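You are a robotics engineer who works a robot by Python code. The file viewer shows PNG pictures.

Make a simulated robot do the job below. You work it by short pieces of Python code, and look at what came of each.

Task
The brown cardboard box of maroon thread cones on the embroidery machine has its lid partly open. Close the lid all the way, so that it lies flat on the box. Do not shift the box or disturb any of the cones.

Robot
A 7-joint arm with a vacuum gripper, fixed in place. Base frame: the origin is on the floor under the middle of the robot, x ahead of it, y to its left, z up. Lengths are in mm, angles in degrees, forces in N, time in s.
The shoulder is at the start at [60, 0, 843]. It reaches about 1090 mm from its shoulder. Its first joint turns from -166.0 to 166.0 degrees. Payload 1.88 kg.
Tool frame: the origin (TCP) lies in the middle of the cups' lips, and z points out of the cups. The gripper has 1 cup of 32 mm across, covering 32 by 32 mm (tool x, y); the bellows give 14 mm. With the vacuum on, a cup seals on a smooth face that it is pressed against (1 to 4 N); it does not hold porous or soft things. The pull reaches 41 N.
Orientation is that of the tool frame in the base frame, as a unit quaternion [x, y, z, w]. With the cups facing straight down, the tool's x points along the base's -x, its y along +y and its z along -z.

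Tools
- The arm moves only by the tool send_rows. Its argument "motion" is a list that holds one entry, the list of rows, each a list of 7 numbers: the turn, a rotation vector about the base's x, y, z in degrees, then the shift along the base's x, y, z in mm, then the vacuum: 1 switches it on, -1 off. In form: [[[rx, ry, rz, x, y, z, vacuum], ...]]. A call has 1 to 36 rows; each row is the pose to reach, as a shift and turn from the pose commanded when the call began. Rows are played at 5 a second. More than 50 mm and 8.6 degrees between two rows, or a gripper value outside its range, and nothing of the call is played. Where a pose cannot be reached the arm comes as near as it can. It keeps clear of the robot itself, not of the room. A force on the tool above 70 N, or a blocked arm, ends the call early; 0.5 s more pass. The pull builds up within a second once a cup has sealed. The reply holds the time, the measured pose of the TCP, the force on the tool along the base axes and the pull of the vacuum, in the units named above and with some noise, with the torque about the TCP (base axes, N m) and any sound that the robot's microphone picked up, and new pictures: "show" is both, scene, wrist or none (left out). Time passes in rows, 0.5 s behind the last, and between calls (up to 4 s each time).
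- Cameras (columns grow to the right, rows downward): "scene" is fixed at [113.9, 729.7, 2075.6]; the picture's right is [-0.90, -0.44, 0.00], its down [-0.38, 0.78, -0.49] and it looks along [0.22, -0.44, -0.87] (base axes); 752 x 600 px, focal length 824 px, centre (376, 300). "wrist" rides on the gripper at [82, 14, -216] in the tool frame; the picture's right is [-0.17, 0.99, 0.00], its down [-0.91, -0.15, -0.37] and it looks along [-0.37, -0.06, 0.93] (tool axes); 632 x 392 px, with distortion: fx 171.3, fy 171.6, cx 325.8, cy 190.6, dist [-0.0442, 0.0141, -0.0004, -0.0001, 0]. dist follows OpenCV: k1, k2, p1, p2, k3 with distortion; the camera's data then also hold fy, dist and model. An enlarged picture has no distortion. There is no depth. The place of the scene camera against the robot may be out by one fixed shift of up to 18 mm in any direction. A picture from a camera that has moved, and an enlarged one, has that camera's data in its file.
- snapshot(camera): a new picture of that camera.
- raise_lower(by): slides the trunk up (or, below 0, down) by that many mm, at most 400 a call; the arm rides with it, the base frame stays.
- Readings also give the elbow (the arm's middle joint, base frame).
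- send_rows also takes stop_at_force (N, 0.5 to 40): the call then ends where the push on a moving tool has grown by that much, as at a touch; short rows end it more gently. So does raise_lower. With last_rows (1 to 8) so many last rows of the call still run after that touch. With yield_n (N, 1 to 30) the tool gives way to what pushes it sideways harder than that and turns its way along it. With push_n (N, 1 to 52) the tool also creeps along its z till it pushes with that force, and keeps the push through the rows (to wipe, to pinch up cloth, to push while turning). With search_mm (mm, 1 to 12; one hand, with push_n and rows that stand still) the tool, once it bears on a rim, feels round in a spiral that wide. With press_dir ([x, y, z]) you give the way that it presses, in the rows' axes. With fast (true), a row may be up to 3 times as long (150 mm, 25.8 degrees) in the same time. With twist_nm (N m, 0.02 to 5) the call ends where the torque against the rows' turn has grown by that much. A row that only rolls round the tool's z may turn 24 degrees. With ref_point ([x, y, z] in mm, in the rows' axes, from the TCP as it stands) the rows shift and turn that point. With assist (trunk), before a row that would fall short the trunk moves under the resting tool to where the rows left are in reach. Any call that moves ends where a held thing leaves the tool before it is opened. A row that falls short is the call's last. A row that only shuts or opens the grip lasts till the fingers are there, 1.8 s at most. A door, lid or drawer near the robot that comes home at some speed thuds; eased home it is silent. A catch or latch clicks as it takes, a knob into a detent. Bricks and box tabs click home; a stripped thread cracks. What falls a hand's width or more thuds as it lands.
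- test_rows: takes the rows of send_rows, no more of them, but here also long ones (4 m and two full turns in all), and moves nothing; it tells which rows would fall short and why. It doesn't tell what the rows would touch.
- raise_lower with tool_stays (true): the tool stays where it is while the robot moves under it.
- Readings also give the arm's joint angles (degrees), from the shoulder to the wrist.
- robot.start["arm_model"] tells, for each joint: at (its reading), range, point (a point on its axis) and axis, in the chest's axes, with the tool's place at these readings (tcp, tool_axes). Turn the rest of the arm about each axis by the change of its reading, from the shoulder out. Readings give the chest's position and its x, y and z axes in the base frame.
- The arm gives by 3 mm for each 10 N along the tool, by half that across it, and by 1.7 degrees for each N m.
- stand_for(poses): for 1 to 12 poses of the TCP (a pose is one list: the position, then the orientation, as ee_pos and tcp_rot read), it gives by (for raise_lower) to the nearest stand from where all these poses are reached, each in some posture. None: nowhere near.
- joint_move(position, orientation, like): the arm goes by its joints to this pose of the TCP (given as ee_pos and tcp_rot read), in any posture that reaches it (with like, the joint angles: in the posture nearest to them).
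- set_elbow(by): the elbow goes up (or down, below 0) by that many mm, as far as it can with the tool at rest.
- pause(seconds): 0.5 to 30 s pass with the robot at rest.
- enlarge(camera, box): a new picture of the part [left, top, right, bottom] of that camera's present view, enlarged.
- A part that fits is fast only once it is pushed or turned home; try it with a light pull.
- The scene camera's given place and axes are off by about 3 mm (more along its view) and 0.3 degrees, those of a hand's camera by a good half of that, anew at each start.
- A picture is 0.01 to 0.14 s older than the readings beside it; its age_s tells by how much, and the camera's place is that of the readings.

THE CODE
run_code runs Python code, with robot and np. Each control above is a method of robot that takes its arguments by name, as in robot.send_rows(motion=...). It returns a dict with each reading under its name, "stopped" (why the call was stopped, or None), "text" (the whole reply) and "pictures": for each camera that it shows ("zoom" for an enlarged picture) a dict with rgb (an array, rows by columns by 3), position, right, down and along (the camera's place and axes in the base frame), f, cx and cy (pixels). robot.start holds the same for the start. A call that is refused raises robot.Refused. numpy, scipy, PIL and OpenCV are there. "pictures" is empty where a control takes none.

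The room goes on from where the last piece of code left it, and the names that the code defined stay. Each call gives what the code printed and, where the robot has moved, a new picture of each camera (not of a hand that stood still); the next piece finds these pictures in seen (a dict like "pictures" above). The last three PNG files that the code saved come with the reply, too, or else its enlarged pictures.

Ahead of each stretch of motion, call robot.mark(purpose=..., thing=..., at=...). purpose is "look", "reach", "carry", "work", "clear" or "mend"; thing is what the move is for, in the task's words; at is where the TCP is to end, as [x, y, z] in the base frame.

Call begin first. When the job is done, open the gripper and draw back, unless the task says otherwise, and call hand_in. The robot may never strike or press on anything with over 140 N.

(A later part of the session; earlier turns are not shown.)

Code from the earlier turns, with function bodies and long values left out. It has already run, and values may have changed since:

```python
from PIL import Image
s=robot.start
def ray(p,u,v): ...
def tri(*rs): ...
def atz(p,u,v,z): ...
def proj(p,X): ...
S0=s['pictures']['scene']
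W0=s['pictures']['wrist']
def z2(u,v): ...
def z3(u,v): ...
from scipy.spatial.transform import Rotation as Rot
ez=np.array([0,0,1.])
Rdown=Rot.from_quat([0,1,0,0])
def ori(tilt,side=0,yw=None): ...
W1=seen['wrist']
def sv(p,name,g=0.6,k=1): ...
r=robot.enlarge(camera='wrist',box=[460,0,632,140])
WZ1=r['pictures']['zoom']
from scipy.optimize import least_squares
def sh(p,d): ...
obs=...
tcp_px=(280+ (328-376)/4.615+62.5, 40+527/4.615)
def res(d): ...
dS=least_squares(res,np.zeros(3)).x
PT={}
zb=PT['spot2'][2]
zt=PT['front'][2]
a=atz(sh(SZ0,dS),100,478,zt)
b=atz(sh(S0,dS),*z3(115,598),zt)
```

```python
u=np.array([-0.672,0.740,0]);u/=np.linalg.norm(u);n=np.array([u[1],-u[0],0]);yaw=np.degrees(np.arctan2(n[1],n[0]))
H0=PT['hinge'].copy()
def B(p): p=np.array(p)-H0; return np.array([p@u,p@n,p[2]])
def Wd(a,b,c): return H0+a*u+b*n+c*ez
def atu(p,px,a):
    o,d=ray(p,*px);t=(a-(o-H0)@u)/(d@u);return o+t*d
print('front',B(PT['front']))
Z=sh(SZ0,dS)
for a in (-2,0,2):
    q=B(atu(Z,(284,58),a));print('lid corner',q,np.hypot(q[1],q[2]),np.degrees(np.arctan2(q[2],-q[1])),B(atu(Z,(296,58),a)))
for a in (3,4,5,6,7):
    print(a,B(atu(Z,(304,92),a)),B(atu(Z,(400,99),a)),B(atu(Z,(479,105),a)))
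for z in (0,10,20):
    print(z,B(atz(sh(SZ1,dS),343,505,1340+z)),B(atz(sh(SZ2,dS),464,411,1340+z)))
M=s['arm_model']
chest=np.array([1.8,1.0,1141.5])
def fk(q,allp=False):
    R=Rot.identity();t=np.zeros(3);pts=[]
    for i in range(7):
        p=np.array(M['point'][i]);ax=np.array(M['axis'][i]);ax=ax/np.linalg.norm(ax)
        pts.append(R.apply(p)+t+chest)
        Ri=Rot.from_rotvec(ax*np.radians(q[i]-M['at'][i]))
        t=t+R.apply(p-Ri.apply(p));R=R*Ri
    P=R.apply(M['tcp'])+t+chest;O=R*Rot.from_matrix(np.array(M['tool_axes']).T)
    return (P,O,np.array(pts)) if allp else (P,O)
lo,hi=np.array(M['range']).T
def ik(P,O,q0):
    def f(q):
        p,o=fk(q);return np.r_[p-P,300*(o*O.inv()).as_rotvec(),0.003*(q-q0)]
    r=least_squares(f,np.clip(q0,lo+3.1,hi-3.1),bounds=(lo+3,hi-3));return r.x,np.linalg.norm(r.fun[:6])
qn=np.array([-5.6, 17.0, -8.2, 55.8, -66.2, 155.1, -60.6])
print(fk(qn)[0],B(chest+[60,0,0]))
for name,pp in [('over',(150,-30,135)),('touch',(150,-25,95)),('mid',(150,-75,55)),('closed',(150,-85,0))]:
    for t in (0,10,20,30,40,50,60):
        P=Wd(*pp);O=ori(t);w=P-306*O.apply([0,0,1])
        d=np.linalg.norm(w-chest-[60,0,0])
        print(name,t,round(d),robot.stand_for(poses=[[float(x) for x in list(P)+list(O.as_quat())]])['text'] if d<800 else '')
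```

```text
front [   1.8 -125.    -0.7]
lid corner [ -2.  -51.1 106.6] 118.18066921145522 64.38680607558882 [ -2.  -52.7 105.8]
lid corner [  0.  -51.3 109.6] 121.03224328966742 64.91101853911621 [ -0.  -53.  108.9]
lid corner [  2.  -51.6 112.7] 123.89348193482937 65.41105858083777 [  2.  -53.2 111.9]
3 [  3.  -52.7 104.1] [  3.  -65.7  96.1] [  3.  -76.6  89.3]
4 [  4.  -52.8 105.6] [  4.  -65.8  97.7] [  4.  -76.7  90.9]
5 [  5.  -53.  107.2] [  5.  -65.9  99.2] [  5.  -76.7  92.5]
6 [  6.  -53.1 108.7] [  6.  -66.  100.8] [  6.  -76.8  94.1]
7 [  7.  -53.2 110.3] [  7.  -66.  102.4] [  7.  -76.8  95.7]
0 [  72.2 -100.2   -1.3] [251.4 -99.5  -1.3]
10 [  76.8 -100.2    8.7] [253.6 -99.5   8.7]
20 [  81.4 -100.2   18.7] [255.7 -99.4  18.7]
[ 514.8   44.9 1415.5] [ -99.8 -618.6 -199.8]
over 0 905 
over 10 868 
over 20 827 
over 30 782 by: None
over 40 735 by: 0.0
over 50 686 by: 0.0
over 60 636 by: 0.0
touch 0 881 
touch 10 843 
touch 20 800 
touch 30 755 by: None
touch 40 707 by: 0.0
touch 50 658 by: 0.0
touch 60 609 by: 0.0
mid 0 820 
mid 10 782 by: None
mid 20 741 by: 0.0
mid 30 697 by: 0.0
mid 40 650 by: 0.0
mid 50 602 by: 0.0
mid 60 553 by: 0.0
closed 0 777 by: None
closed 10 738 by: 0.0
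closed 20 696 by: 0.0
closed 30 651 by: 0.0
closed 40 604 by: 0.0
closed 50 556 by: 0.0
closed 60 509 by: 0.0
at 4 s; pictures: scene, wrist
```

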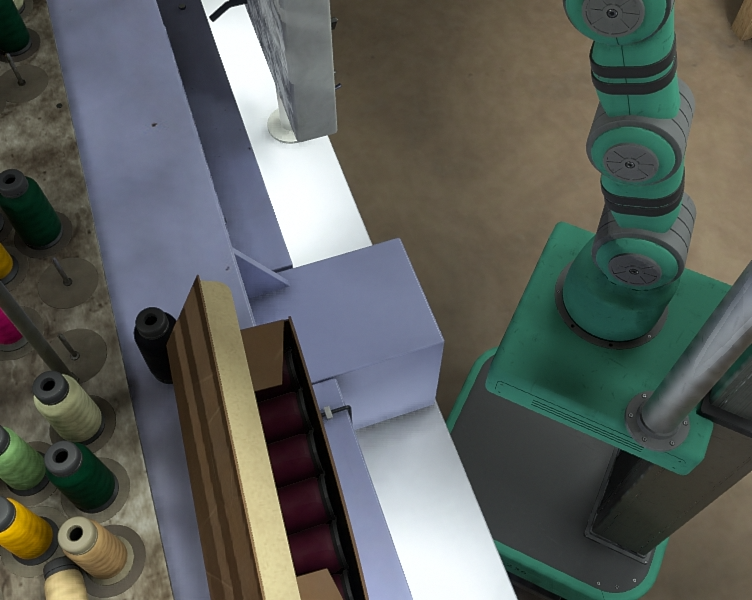

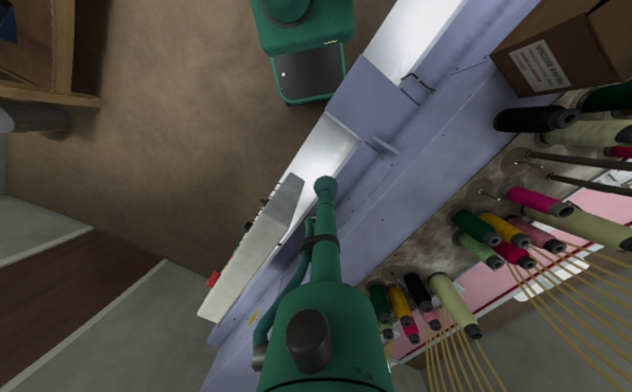

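```python
from scipy.spatial.transform import Slerp
Obase=Rot.from_euler('z',yaw,degrees=True)*Rdown
def oridir(phi,t):
    phi,t=np.radians([phi,t]);d=np.sin(phi)*np.cos(t)*u+np.sin(t)*n-np.cos(phi)*np.cos(t)*ez
    ax=np.cross(-ez,d);return Rot.from_rotvec(ax/np.linalg.norm(ax)*np.arccos(-d[2]))*Obase
def mvec(th): th=np.radians(th);return np.sin(th)*n+np.cos(th)*ez
def evec(th): th=np.radians(th);return -np.cos(th)*n+np.sin(th)*ez
def Oth(th):
    k=np.clip(th/65,0,1);return oridir(8+32*k**1.25,9+7*k)
def low(th):
    d=Oth(th).apply([0,0,1]);m=mvec(th);w=m-(m@d)*d;return -16*w/np.linalg.norm(w)
ths=np.arange(65,-6.01,-0.25);Ps=[H0+150*u+100*evec(65)-low(65)]
for t0,t1 in zip(ths[:-1],ths[1:]):
    c=Ps[-1]+low(t0);cl=Oth(t0).inv().apply(low(t0))
    c1=H0+((c-H0)@u)*u+((c-H0)@evec(t0))*evec(t1)
    P=c1-Oth(t1).apply(cl);P-=((P+low(t1)-H0)@mvec(t1))*mvec(t1);Ps.append(P)
Ps=np.array(Ps)
def Pth(th): return np.array([np.interp(-th,-ths,Ps[:,i]) for i in range(3)])
Ppre=Pth(65)+14*mvec(65)
Pc=np.array([514.4,44.6,1415.0]);Oc=Rot.from_quat([0.001,1,0,0])
def rows_of(poses,Pc,Oc):
    return [[float(x) for x in list(np.degrees((O*Oc.inv()).as_rotvec()))+list(P-Pc)]+[-1] for P,O in poses]
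ctrl=[Pc,Wd(-230,-130,115),Wd(-60,-5,135),Ppre]
N=20;sl=Slerp([0,1],Rot.concatenate([Oc,Oth(65)]));app=[]
for i in range(1,N+1):
    x=i/N;k=3*x*x-2*x**3
    P=(1-k)**3*ctrl[0]+3*k*(1-k)**2*ctrl[1]+3*k*k*(1-k)*ctrl[2]+k**3*ctrl[3]
    ko=1-(1-k)**2.5
    O=Rot.from_rotvec(-np.radians(8*np.sin(np.pi*k))*u)*sl(ko)
    app.append((P,O))
q=qn.copy();Pp,Op=Pc,Oc
for P,O in app+[(Pth(t),Oth(t)) for t in (65,55,45,35,25,15,5,0)]:
    q,e=ik(P,O,q);w=P-306*O.apply([0,0,1])
    print(B(P),'wrist',B(w),round(np.linalg.norm(w-chest-[60,0,0])),q,round(e,1),'step',round(np.linalg.norm(P-Pp)),round(np.degrees((O*Op.inv()).magnitude()),1),'gap',round((P-H0)@mvec(65)));Pp,Op=P,O
print(robot.test_rows(motion=[rows_of(app+[(Pth(t),Oth(t)) for t in range(65,-1,-5)],Pc,Oc)])['text'])
```

```text
[-368.7 -251.5   74.6] wrist [-371.7 -255.5  380.5] 737 [ -5.5  16.6  -8.   56.1 -64.4 154.1 -60. ] 0.0 step 4 1.2 gap -196
[-359.8 -243.8   77.1] wrist [-371.3 -258.6  382.5] 737 [ -5.3  16.3  -7.9  56.  -60.5 152.9 -60. ] 0.0 step 12 3.3 gap -188
[-345.6 -231.6   81. ] wrist [-370.5 -262.3  384.4] 736 [ -5.1  15.8  -7.7  56.2 -54.5 150.7 -59.8] 0.0 step 19 5.0 gap -176
[-326.6 -215.6   85.8] wrist [-368.9 -264.9  384.9] 734 [ -5.   15.   -7.2  56.6 -46.9 147.6 -59.3] 0.0 step 25 6.3 gap -159
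[-303.2 -196.5   91.4] wrist [-365.6 -264.8  383. ] 732 [ -5.4  14.2  -6.6  57.3 -38.3 143.8 -58.4] 0.0 step 31 7.0 gap -139
[-275.8 -175.    97.2] wrist [-359.6 -260.6  378.7] 728 [ -6.3  13.3  -5.8  58.2 -29.5 139.3 -57.4] 0.0 step 35 7.2 gap -118
[-245.  -152.1  102.8] wrist [-349.9 -251.7  372.5] 724 [ -8.   12.5  -4.9  59.2 -21.1 134.6 -56.2] 0.0 step 39 7.0 gap -94
[-211.  -128.7  108. ] wrist [-335.6 -238.1  365.2] 721 [-10.5  12.1  -4.1  60.1 -13.6 129.9 -54.8] 0.0 step 42 6.4 gap -71
[-174.6 -105.8  112.4] wrist [-316.4 -220.9  358. ] 718 [-13.7  12.   -3.4  60.5  -7.4 125.3 -53. ] 0.0 step 43 5.6 gap -48
[-136.4  -84.3  115.8] wrist [-292.5 -201.4  351.5] 718 [-17.5  12.3  -2.8  60.5  -2.6 121.1 -50.7] 0.0 step 44 4.5 gap -27
[-97.  -65.  117.9] wrist [-264.3 -181.3  346.2] 719 [-21.7  13.1  -2.4  59.9   1.  117.4 -47.9] 0.0 step 44 3.4 gap -9
[-57.2 -48.6 118.7] wrist [-232.9 -162.   342.2] 721 [-26.   14.2  -2.3  58.9   3.3 114.1 -44.4] 0.0 step 43 2.4 gap 6
[-18.  -35.6 118.2] wrist [-199.4 -144.7  339.1] 725 [-30.4  15.5  -2.2  57.6   4.6 111.4 -40.6] 0.0 step 41 1.6 gap 18
[ 19.7 -25.9 116.6] wrist [-165.5 -130.2  336.8] 729 [-34.6  16.9  -2.3  56.1   5.  109.2 -36.5] 0.0 step 39 1.2 gap 26
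[ 54.8 -19.5 114.1] wrist [-132.5 -118.7  334.8] 733 [-38.5  18.4  -2.5  54.5   4.9 107.5 -32.4] 0.0 step 36 1.1 gap 30
[ 86.2 -15.9 111. ] wrist [-102.2 -110.4  332.9] 736 [-42.   19.7  -2.7  53.1   4.5 106.2 -28.5] 0.0 step 32 1.1 gap 32
[112.7 -14.5 107.9] wrist [ -76.2 -104.8  331.1] 739 [-44.9  20.9  -2.9  51.9   3.9 105.3 -25.3] 0.0 step 27 1.0 gap 33
[133.  -14.3 105.2] wrist [ -56.  -101.4  329.5] 741 [-47.1  21.7  -3.   51.1   3.5 104.6 -22.7] 0.0 step 21 0.8 gap 32
[146.  -14.6 103.3] wrist [-43.  -99.6 328.4] 743 [-48.5  22.3  -3.   50.5   3.1 104.1 -21.1] 0.0 step 13 0.5 gap 30
[150.6 -14.8 102.6] wrist [-38.5 -99.1 327.9] 743 [-49.   22.4  -3.1  50.3   3.  104.  -20.5] 0.0 step 5 0.2 gap 30
[150.6 -27.5  96.7] wrist [ -38.5 -111.8  322. ] 730 [-49.1  18.7  -1.7  55.1   4.4 101.2 -20.5] 0.0 step 14 0.0 gap 16
[151.1 -42.3  87.5] wrist [ -14.1 -121.1  332.7] 734 [-52.   19.   -2.6  54.2  -3.7 104.9 -19. ] 0.0 step 17 5.9 gap -1
[151.6 -55.4  75.7] wrist [  11.2 -128.6  337.5] 736 [-55.   19.3  -3.3  53.7 -11.3 108.1 -17.8] 0.0 step 18 5.7 gap -18
[152.1 -66.2  61.9] wrist [  36.6 -133.9  337. ] 736 [-57.9  19.6  -3.5  53.7 -18.3 110.8 -16.9] 0.0 step 18 5.4 gap -34
[152.4 -74.6  46.3] wrist [  61.4 -136.7  331.8] 735 [-60.7  20.   -3.6  54.  -24.5 113.  -16.2] 0.0 step 18 5.1 gap -48
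[152.7 -80.4  29.5] wrist [  84.5 -136.7  322.4] 734 [-63.1  20.6  -3.4  54.4 -29.7 114.7 -15.5] 0.0 step 18 4.6 gap -60
[152.9 -83.2  12. ] wrist [ 104.2 -133.9  309.8] 732 [-65.   21.3  -3.   54.9 -33.8 115.8 -14.9] 0.0 step 18 3.9 gap -70
[153.  -83.5   3.3] wrist [ 110.9 -131.4  302.6] 731 [-65.6  21.5  -2.7  55.3 -34.9 115.8 -14.6] 0.0 step 9 1.4 gap -74
every row is in reach
at 4 s; pictures: scene, wrist
```

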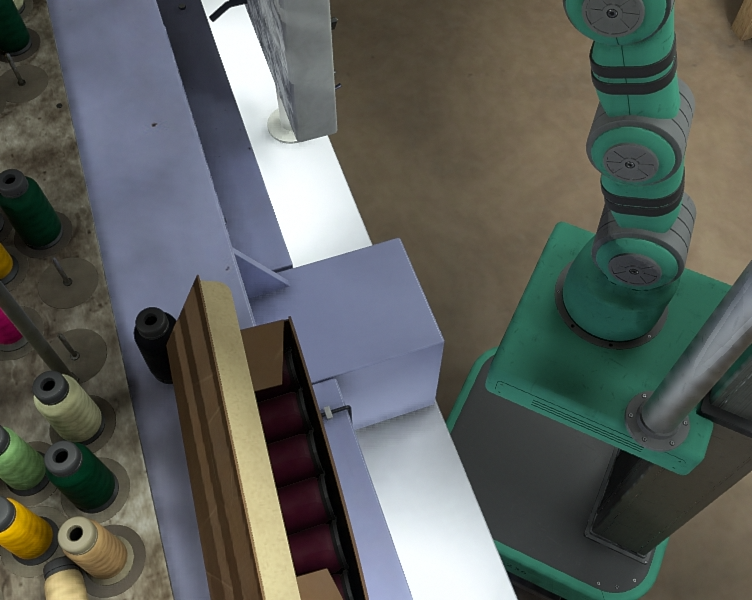

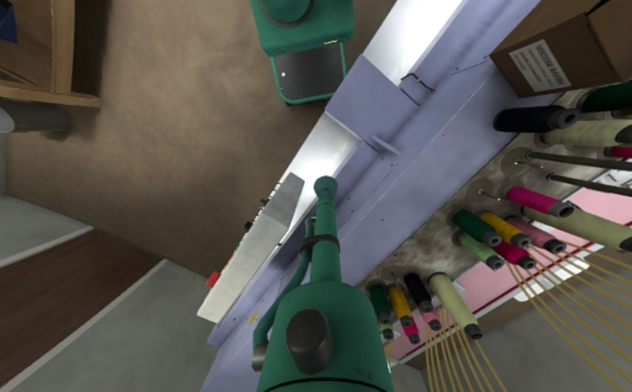

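```python
Ps=Ps+np.array([4*evec(t)+5*u for t in ths])
Ppre=Pth(65)+14*mvec(65)
ctrl=[Pc,Wd(-240,-110,135),Wd(-90,15,170),Ppre]
N=21;app=[]
for i in range(1,N+1):
    x=i/N;k=3*x*x-2*x**3
    P=(1-k)**3*ctrl[0]+3*k*(1-k)**2*ctrl[1]+3*k*k*(1-k)*ctrl[2]+k**3*ctrl[3]
    O=Rot.from_rotvec(-np.radians(10*np.sin(np.pi*k))*u)*sl(1-(1-k)**2.5)
    app.append((P,O))
lid=np.array([H0+a*u+r*evec(65) for a in range(0,335,5) for r in range(2,125,5)]+[H0+a*u+120*evec(65)-r*mvec(65) for a in range(0,335,5) for r in range(0,31,5)])
def clear(P,O):
    d=O.apply([0,0,1]);return min(np.linalg.norm(lid-(P-d*l),axis=1).min()-rad for l,rad in [(0,16),(15,13),(30,10),(50,12),(70,20),(100,20),(130,20),(160,35),(200,55)])
cl=[clear(*p) for p in app];print(np.array(cl))
print([round(np.linalg.norm(P-306*O.apply([0,0,1])-chest-[60,0,0])) for P,O in app])
rows=rows_of(app,Pc,Oc);t=robot.test_rows(motion=[rows])['text'];print(t)
if min(cl)>12 and 'every row' in t:
    robot.mark(purpose='reach',thing='lid of the brown cardboard box',at=[float(x) for x in Ppre])
    r=robot.send_rows(motion=[rows]);print(r['text'],r['stopped']);Pc,Oc=app[-1];print(Pc,Oc.as_quat().tolist())
```

```text
[391.8 382.1 365.8 344.3 318.6 289.6 258.1 225.  191.  156.4 119.6  83.5
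  50.5  28.   26.8  27.   25.   21.6  17.9  15.1  14. ]
[737, 738, 740, 741, 741, 741, 740, 739, 738, 738, 739, 740, 742, 743, 744, 745, 746, 745, 745, 745, 745]
every row is in reach
time: 9.4
ee_pos: [335.3, 594.6, 1447.7]
tcp_rot: [-0.337, 0.869, 0.362, 0.018]
wrist_force: [-0.5, 0.5, 0.0]
wrist_torque: [0.0, -0.04, 0.01]
pull: 0.1
joint angles: [-49.4, 22.3, -2.0, 48.2, 2.3, 105.2, -20.1]
elbow: [177.1, 136.1, 1497.8]
joints allow a turn about the tool's z of: [190.0, -150.0]
trunk travel left (down, up): [-586.0, 4.0]
chest position: [-0.2, 0.4, 1140.7]
chest axes: [[1.0, 0.0, -0.0002], [0.0, 1.0, -0.001], [0.0002, 0.001, 1.0]] None
[ 335.9  594.9 1447.5] [-0.33575713741696217, 0.8691672652325928, 0.3625925087399075, 0.018495467751942427]
at 9 s; pictures: scene, wrist
```

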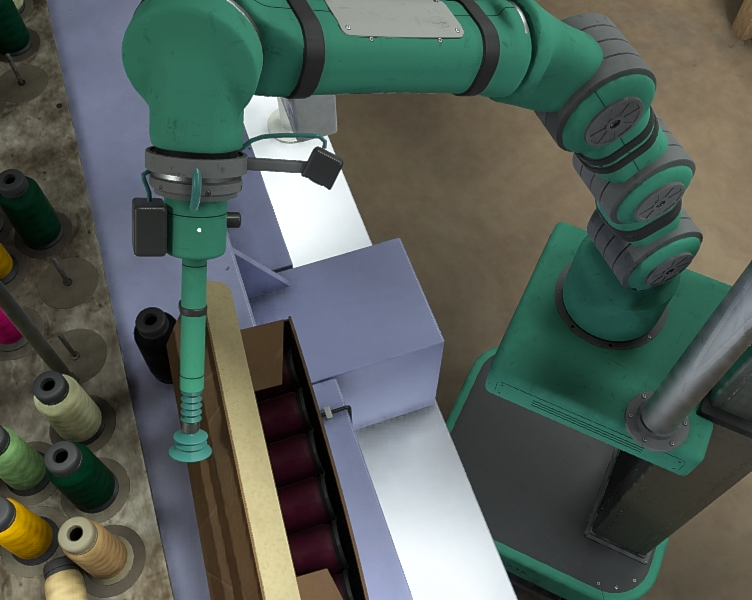

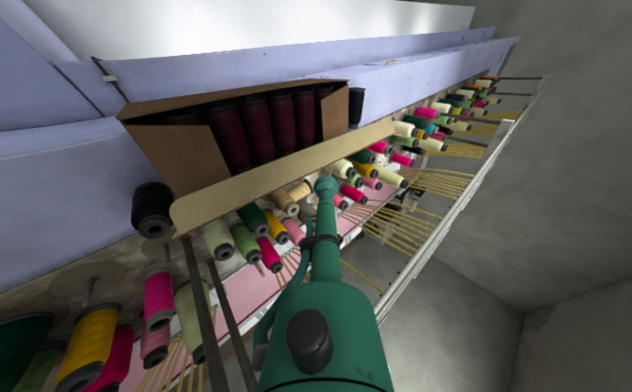

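```python
W2=seen['wrist'];S2=seen['scene']
WZ2=robot.enlarge(camera='wrist',box=[100,55,420,253])['pictures']['zoom'];sv(WZ2,'z1.png',k=2)
WZ3=robot.enlarge(camera='wrist',box=[130,180,236,246])['pictures']['zoom'];sv(WZ3,'z2.png',k=2)
WZ4=robot.enlarge(camera='wrist',box=[295,68,415,142])['pictures']['zoom'];sv(WZ4,'z3.png',k=2)
print(proj(sh(S2,dS),r['ee_pos']))
```

```text
[[189.  449.1]]
at 9 s; pictures: z1.png, z2.png, z3.png
```

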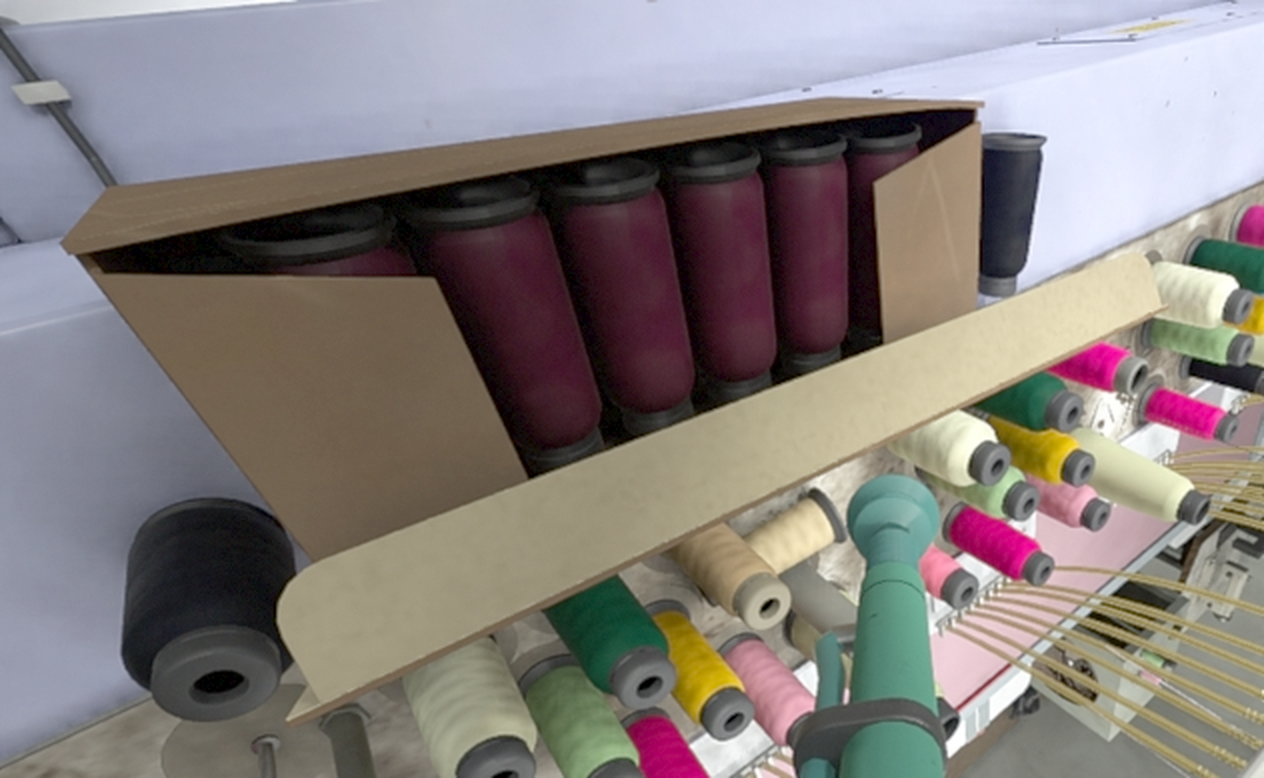

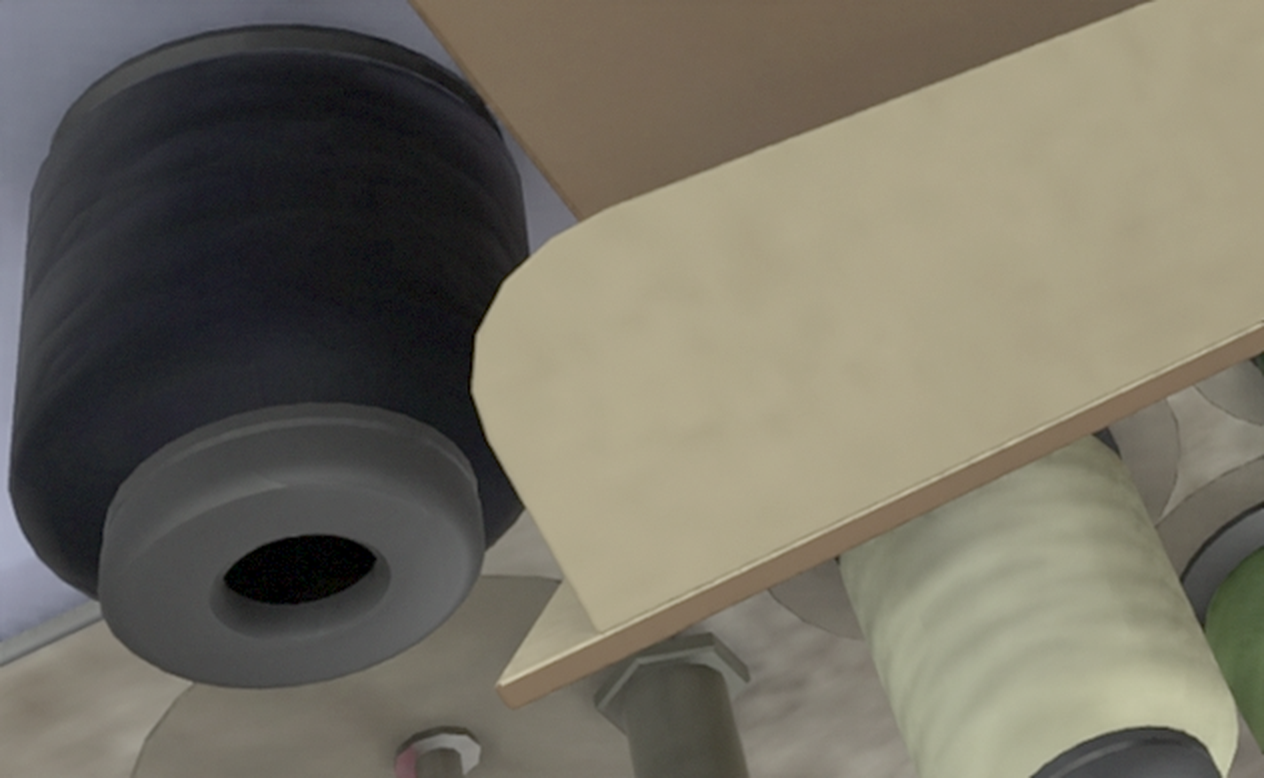

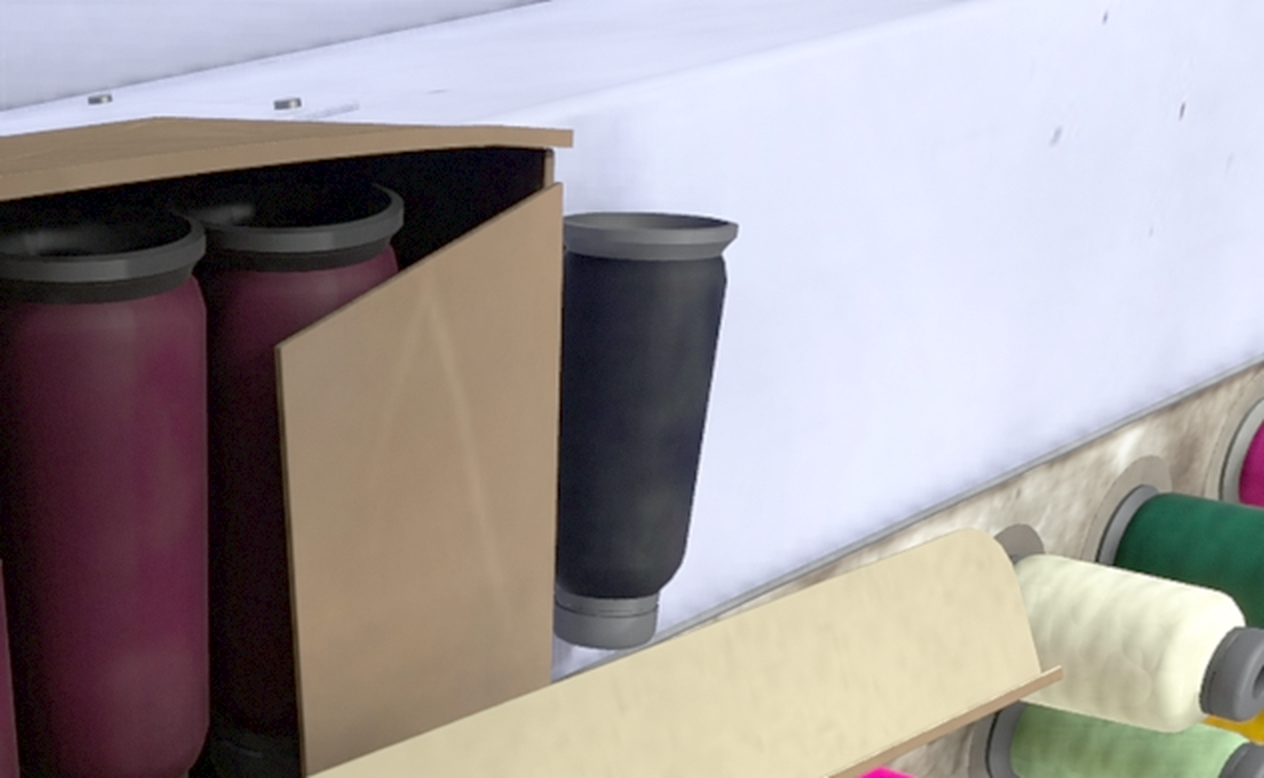

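```python
for k,a,b in [('front',(SZ1,(396,96)),(WZ2,(61,243))),('lid outer',(SZ0,(284,58)),(WZ3,(512,709))),('lid inner',(SZ0,(296,58)),(WZ3,(497,686))),('flap root',(SZ0,(304,92)),(WZ3,(599,632))),('dust tip',(SZ1,(343,505)),(WZ2,(434,278))),('dust2 tip',(SZ2,(464,411)),(WZ4,(280,348)))]:
    x,e=tri(ray(sh(a[0],dS),*a[1]),ray(b[0],b[1][0]/2,b[1][1]/2));q=B(x);print(k,q,np.array(e),round(np.hypot(q[1],q[2]),1),round(np.degrees(np.arctan2(q[2],-q[1])),1))
print('far front',B(atz(WZ4,572/2,130/2,1340.6)),'near',B(atz(WZ2,61/2,243/2,1340.6)))
def plane(p,a,b):
    o,d1=ray(p,*a);_,d2=ray(p,*b);nn=np.cross(d1,d2);nn/=np.linalg.norm(nn);return nn,nn@o
p1=plane(sh(S0,dS),z2(414,262),z3(453,598));p2=plane(WZ2,(340/2,552/2),(1130/2,254/2))
for a in (20,160,310):
    x=np.linalg.solve(np.array([p1[0],p2[0],u]),[p1[1],p2[1],u@H0+a]);q=B(x);print('tip',q,np.hypot(q[1],q[2]),np.degrees(np.arctan2(q[2],-q[1])))
print('beam edge',B(atz(WZ4,600/2,93/2,zb)),B(atz(WZ2,0,335/2,zb)),B(atz(WZ2,100/2,305/2,zb)))
print(robot.test_rows(motion=[rows_of([(Pth(t),Oth(t)) for t in range(65,-6,-5)],Pc,Oc)])['text'])
```

```text
front [  -2.7 -126.1   -9.4] [0.5 0.5] 126.5 -4.3
lid outer [ -3.2 -50.6 106.6] [1.1 1.1] 118.0 64.6
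lid inner [ -3.2 -52.3 105.7] [1. 1.] 118.0 63.7
flap root [  2.8 -52.4 105.4] [1. 1.] 117.7 63.6
dust tip [  69.  -100.5   -8.6] [0.3 0.3] 100.9 -4.9
dust2 tip [250.6 -99.2  -5. ] [0.3 0.3] 99.3 -2.9
far front [ 318.3 -123.5   -0.7] near [  -1.  -127.6   -0.7]
tip [ 20.  -76.6  95.1] 122.11499420568742 51.159303027071445
tip [160.  -75.9  98.5] 124.36423416034717 52.37947905009965
tip [310.  -75.2 102.1] 126.83440631939092 53.638171792504316
beam edge [ 467.9 -114.4 -127.9] [ -52.8  -88.8 -127.9] [ -24.6  -91.8 -127.9]
every row is in reach
at 9 s; pictures: scene, wrist
```

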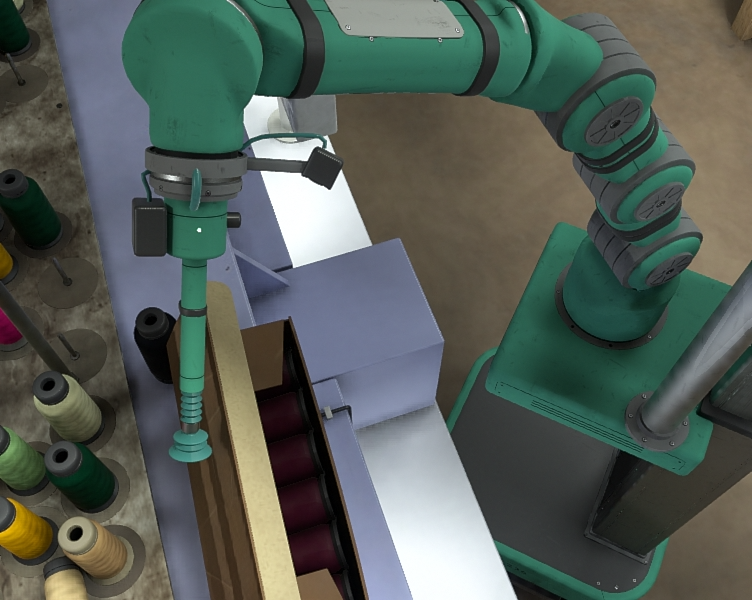

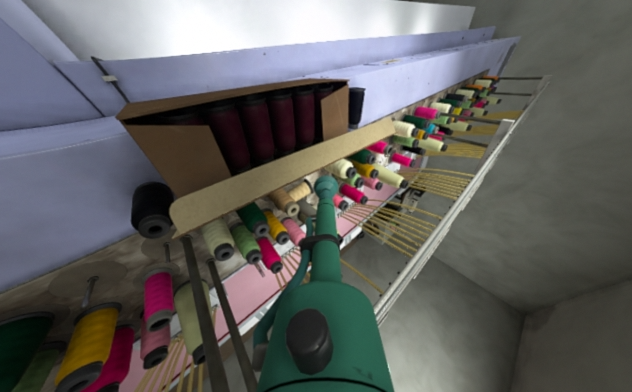

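```python
poses=[(Pth(65)+g*mvec(65),Oth(65)) for g in (9.4,4.7,0)]+[(Pth(t),Oth(t)) for t in np.linspace(65,18,18)[1:]]
robot.mark(purpose='work',thing='lid of the brown cardboard box',at=[float(x) for x in poses[-1][0]])
r=robot.send_rows(motion=[rows_of(poses,Pc,Oc)],stop_at_force=5);print(r['text'],r['stopped'])
if r['stopped'] is None: Pc,Oc=poses[-1]
print(B(r['ee_pos']),B(poses[-1][0]))
p=robot.enlarge(camera='scene',box=[110,280,480,600])['pictures']['zoom'];sv(p,'z1.png',0.7,1.5)
p=robot.enlarge(camera='wrist',box=[160,80,480,278])['pictures']['zoom'];sv(p,'z2.png',0.7,2)
```

```text
time: 13.9
ee_pos: [284.7, 551.1, 1380.0]
tcp_rot: [-0.355, 0.921, 0.151, 0.045]
wrist_force: [0.3, 0.1, 0.4]
wrist_torque: [0.02, 0.01, 0.02]
pull: 0.1
joint angles: [-62.9, 19.4, -2.0, 53.3, -28.6, 114.9, -15.5]
elbow: [132.3, 146.5, 1509.1]
joints allow a turn about the tool's z of: [190.0, -150.0]
trunk travel left (down, up): [-586.0, 4.0]
chest position: [-0.4, 0.5, 1140.8]
chest axes: [[1.0, 0.0, 0.0], [0.0, 1.0, -0.0011], [0.0, 0.0011, 1.0]] None
[157.6 -83.8  38.7] [157.6 -82.7  35.9]
at 14 s; pictures: scene, wrist, z1.png, z2.png
```

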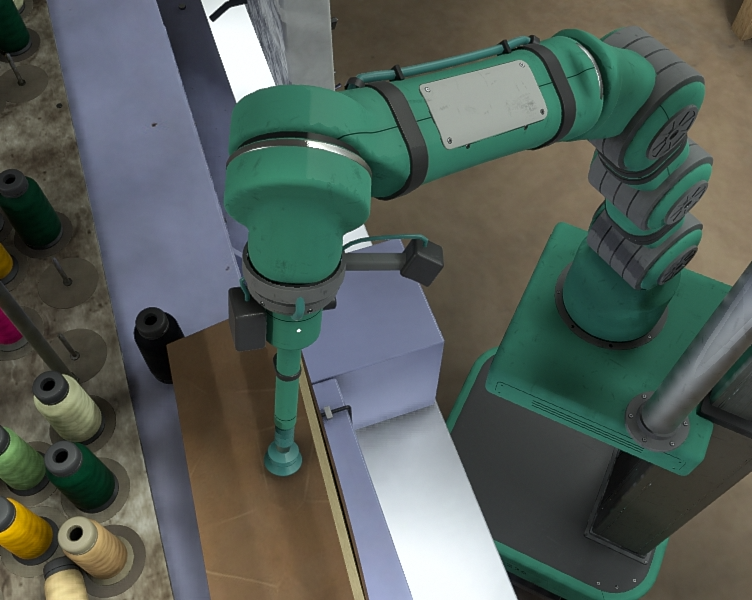

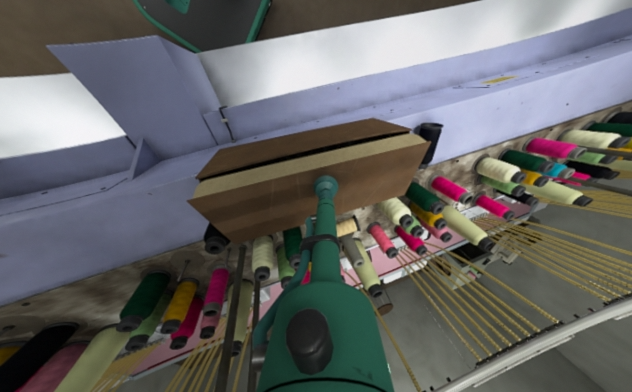

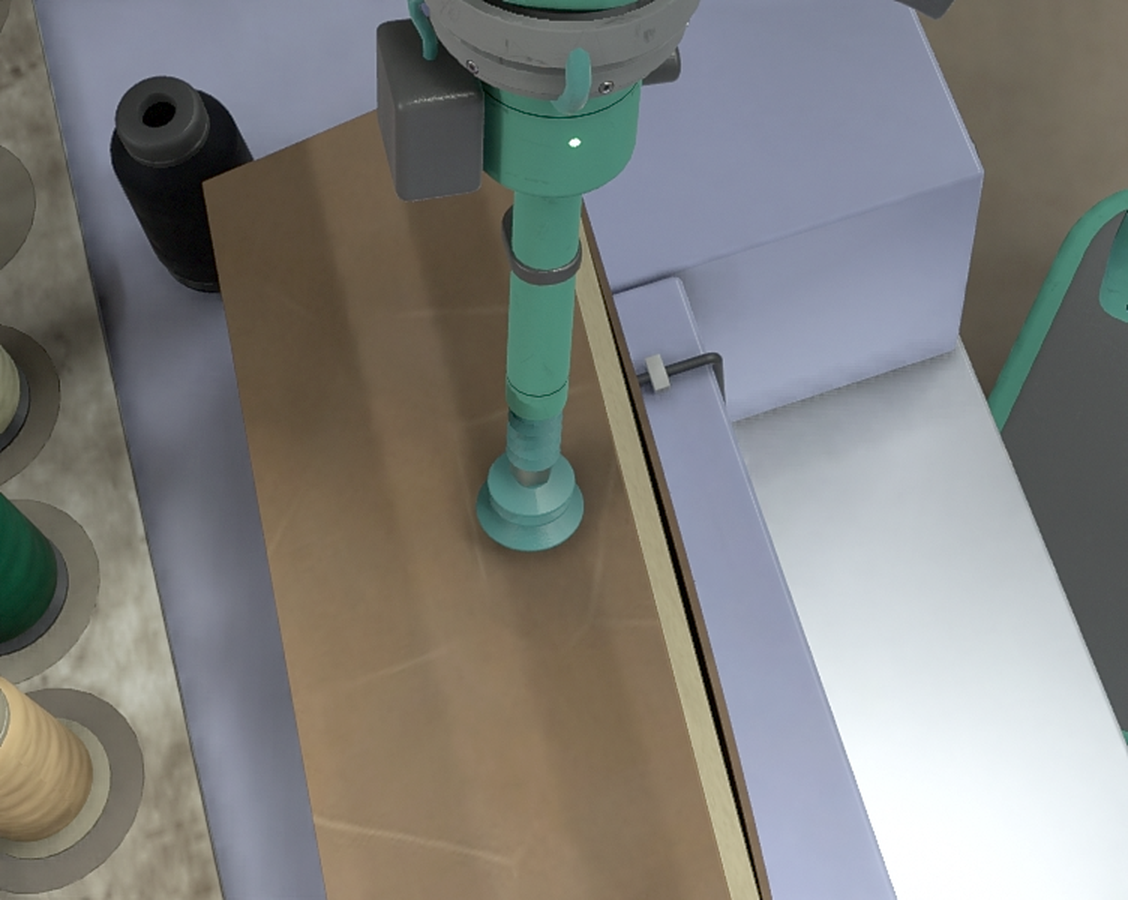

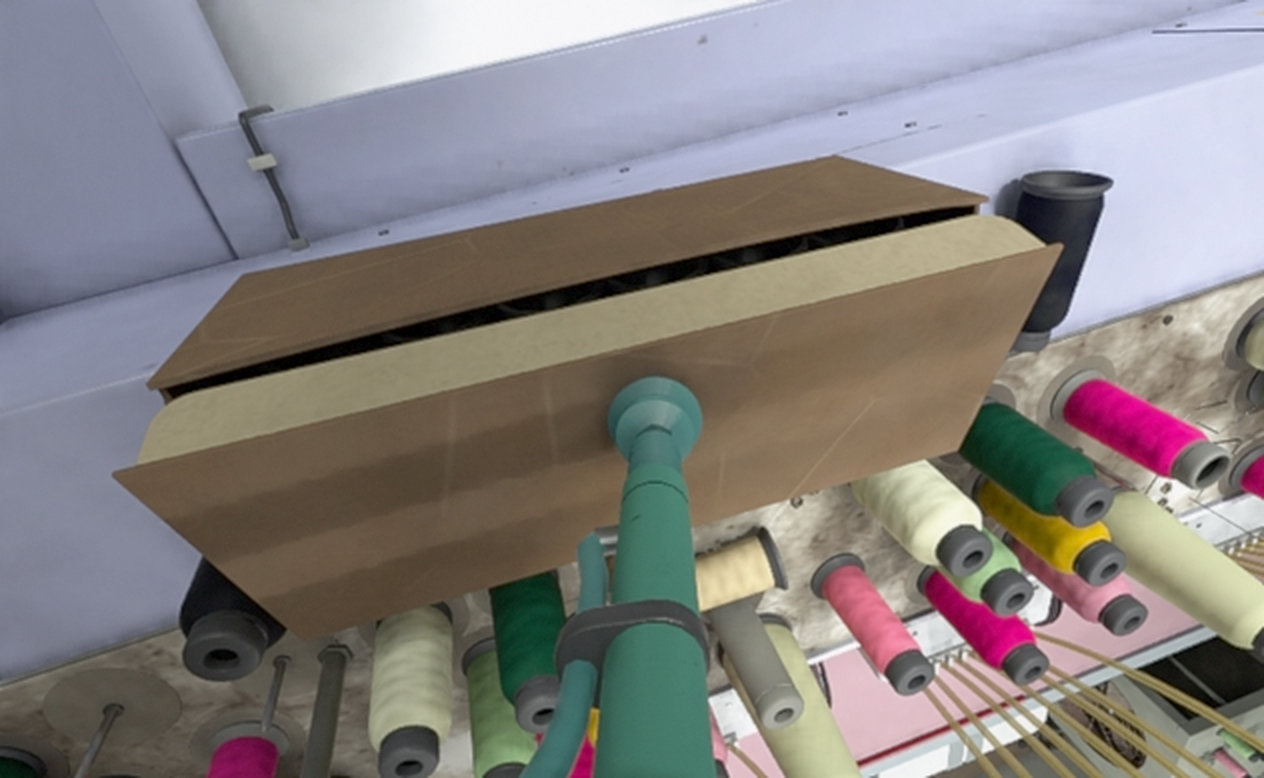

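```python
poses=[(Pth(t),Oth(t)) for t in np.linspace(18,0,10)[1:]]+[(Pth(0)-ez*d,Oth(0)) for d in np.arange(1.5,21.1,1.5)]
robot.mark(purpose='work',thing='lid of the brown cardboard box',at=[float(x) for x in Pth(0)-8*ez])
r=robot.send_rows(motion=[rows_of(poses,Pc,Oc)],stop_at_force=8);print(r['text'],r['stopped'])
print(B(r['ee_pos']),B(poses[-1][0]))
p=robot.enlarge(camera='scene',box=[110,280,480,600])['pictures']['zoom'];sv(p,'z1.png',0.7,1.5)
WZ5=robot.enlarge(camera='wrist',box=[160,80,480,278])['pictures']['zoom'];sv(WZ5,'z2.png',0.7,2)
```

```text
time: 19.1
ee_pos: [280.5, 549.4, 1332.4]
tcp_rot: [-0.358, 0.928, 0.094, 0.048]
wrist_force: [0.0, 2.3, 5.2]
wrist_torque: [-0.15, -0.01, -0.01]
pull: 0.1
joint angles: [-66.2, 18.8, 0.3, 57.2, -33.2, 112.5, -12.3]
elbow: [126.4, 155.8, 1503.3]
joints allow a turn about the tool's z of: [180.0, -160.0]
trunk travel left (down, up): [-586.0, 4.0]
chest position: [-0.5, 0.7, 1140.7]
chest axes: [[1.0, 0.0, 0.0001], [0.0, 1.0, -0.0013], [-0.0001, 0.0013, 1.0]]
heard: click
stopped in row 23: the force on the tool changed by as much as was asked; the commanded pose now lies on the row's line, as far along as the tool got stopped in row 23: the force on the tool changed by as much as was asked; the commanded pose now lies on the row's line, as far along as the tool got
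[159.1 -88.   -8.9] [158.  -87.5 -17.7]
at 19 s; pictures: scene, wrist, z1.png, z2.png
```

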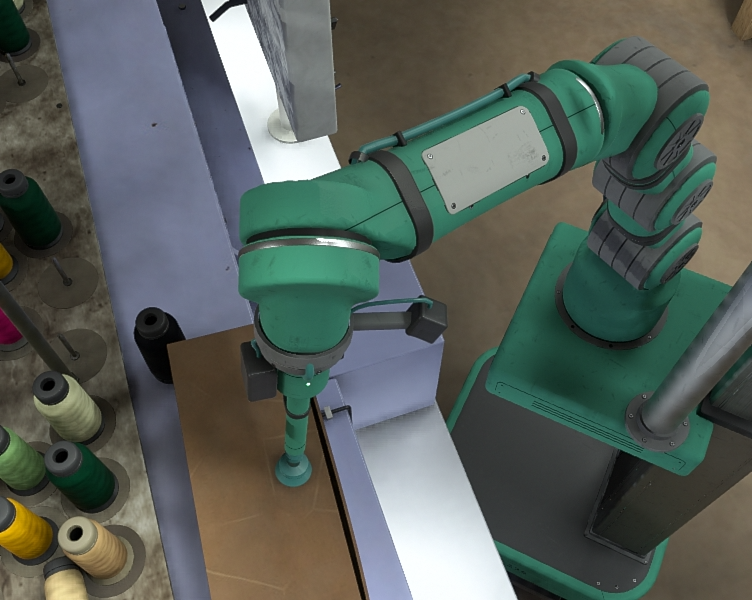

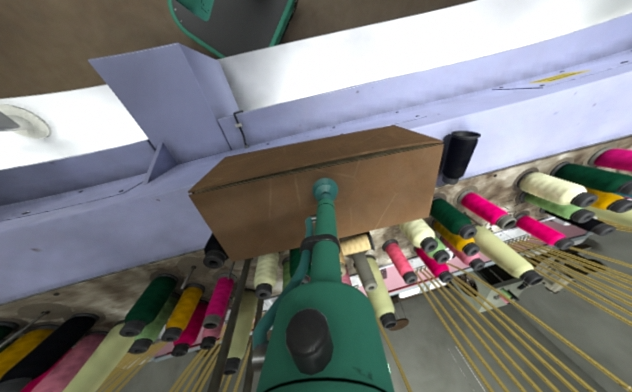

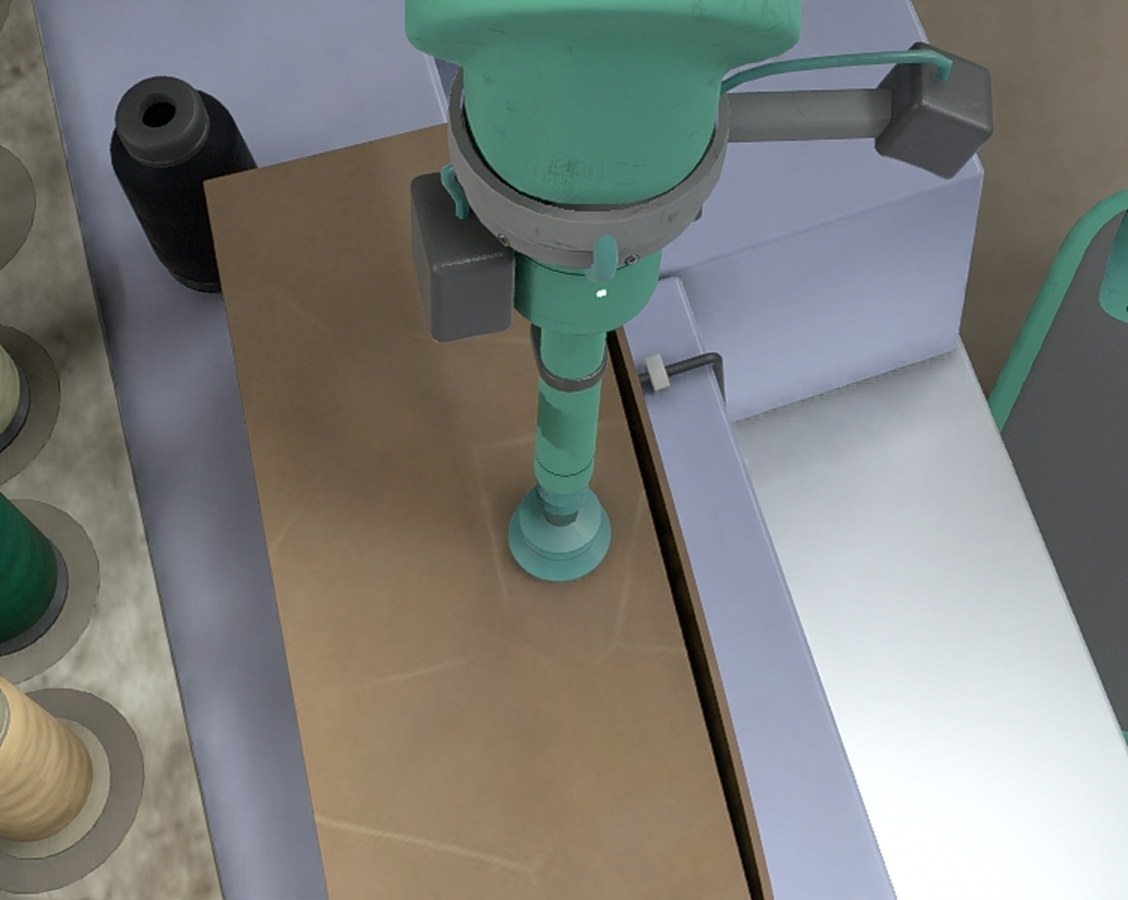

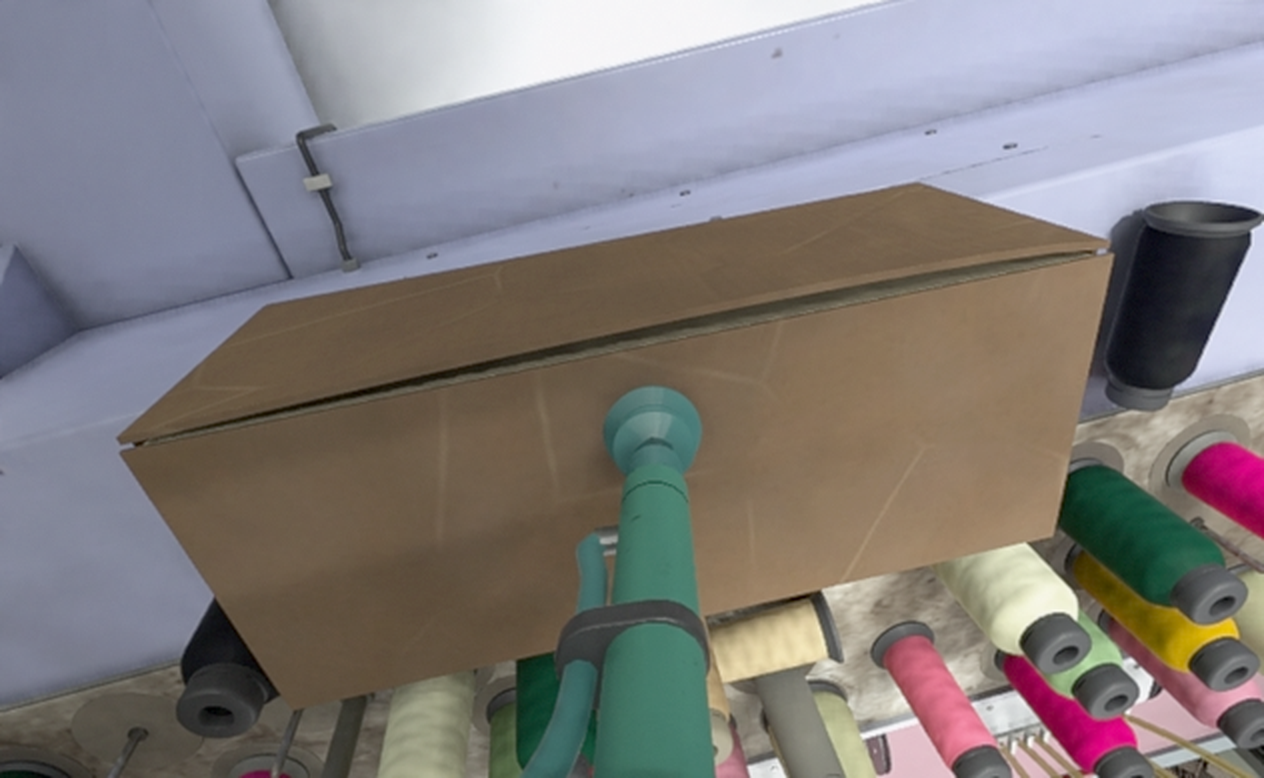

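```python
p=robot.enlarge(camera='wrist',box=[170,160,276,226])['pictures']['zoom'];sv(p,'z1.png',0.6,2)
p=robot.enlarge(camera='wrist',box=[370,110,476,176])['pictures']['zoom'];sv(p,'z2.png',0.6,2)
SP=robot.enlarge(camera='scene',box=[150,300,275,400])['pictures']['zoom'];sv(SP,'z3.png',0.7,1)
```

```text
at 19 s; pictures: z1.png, z2.png, z3.png
```

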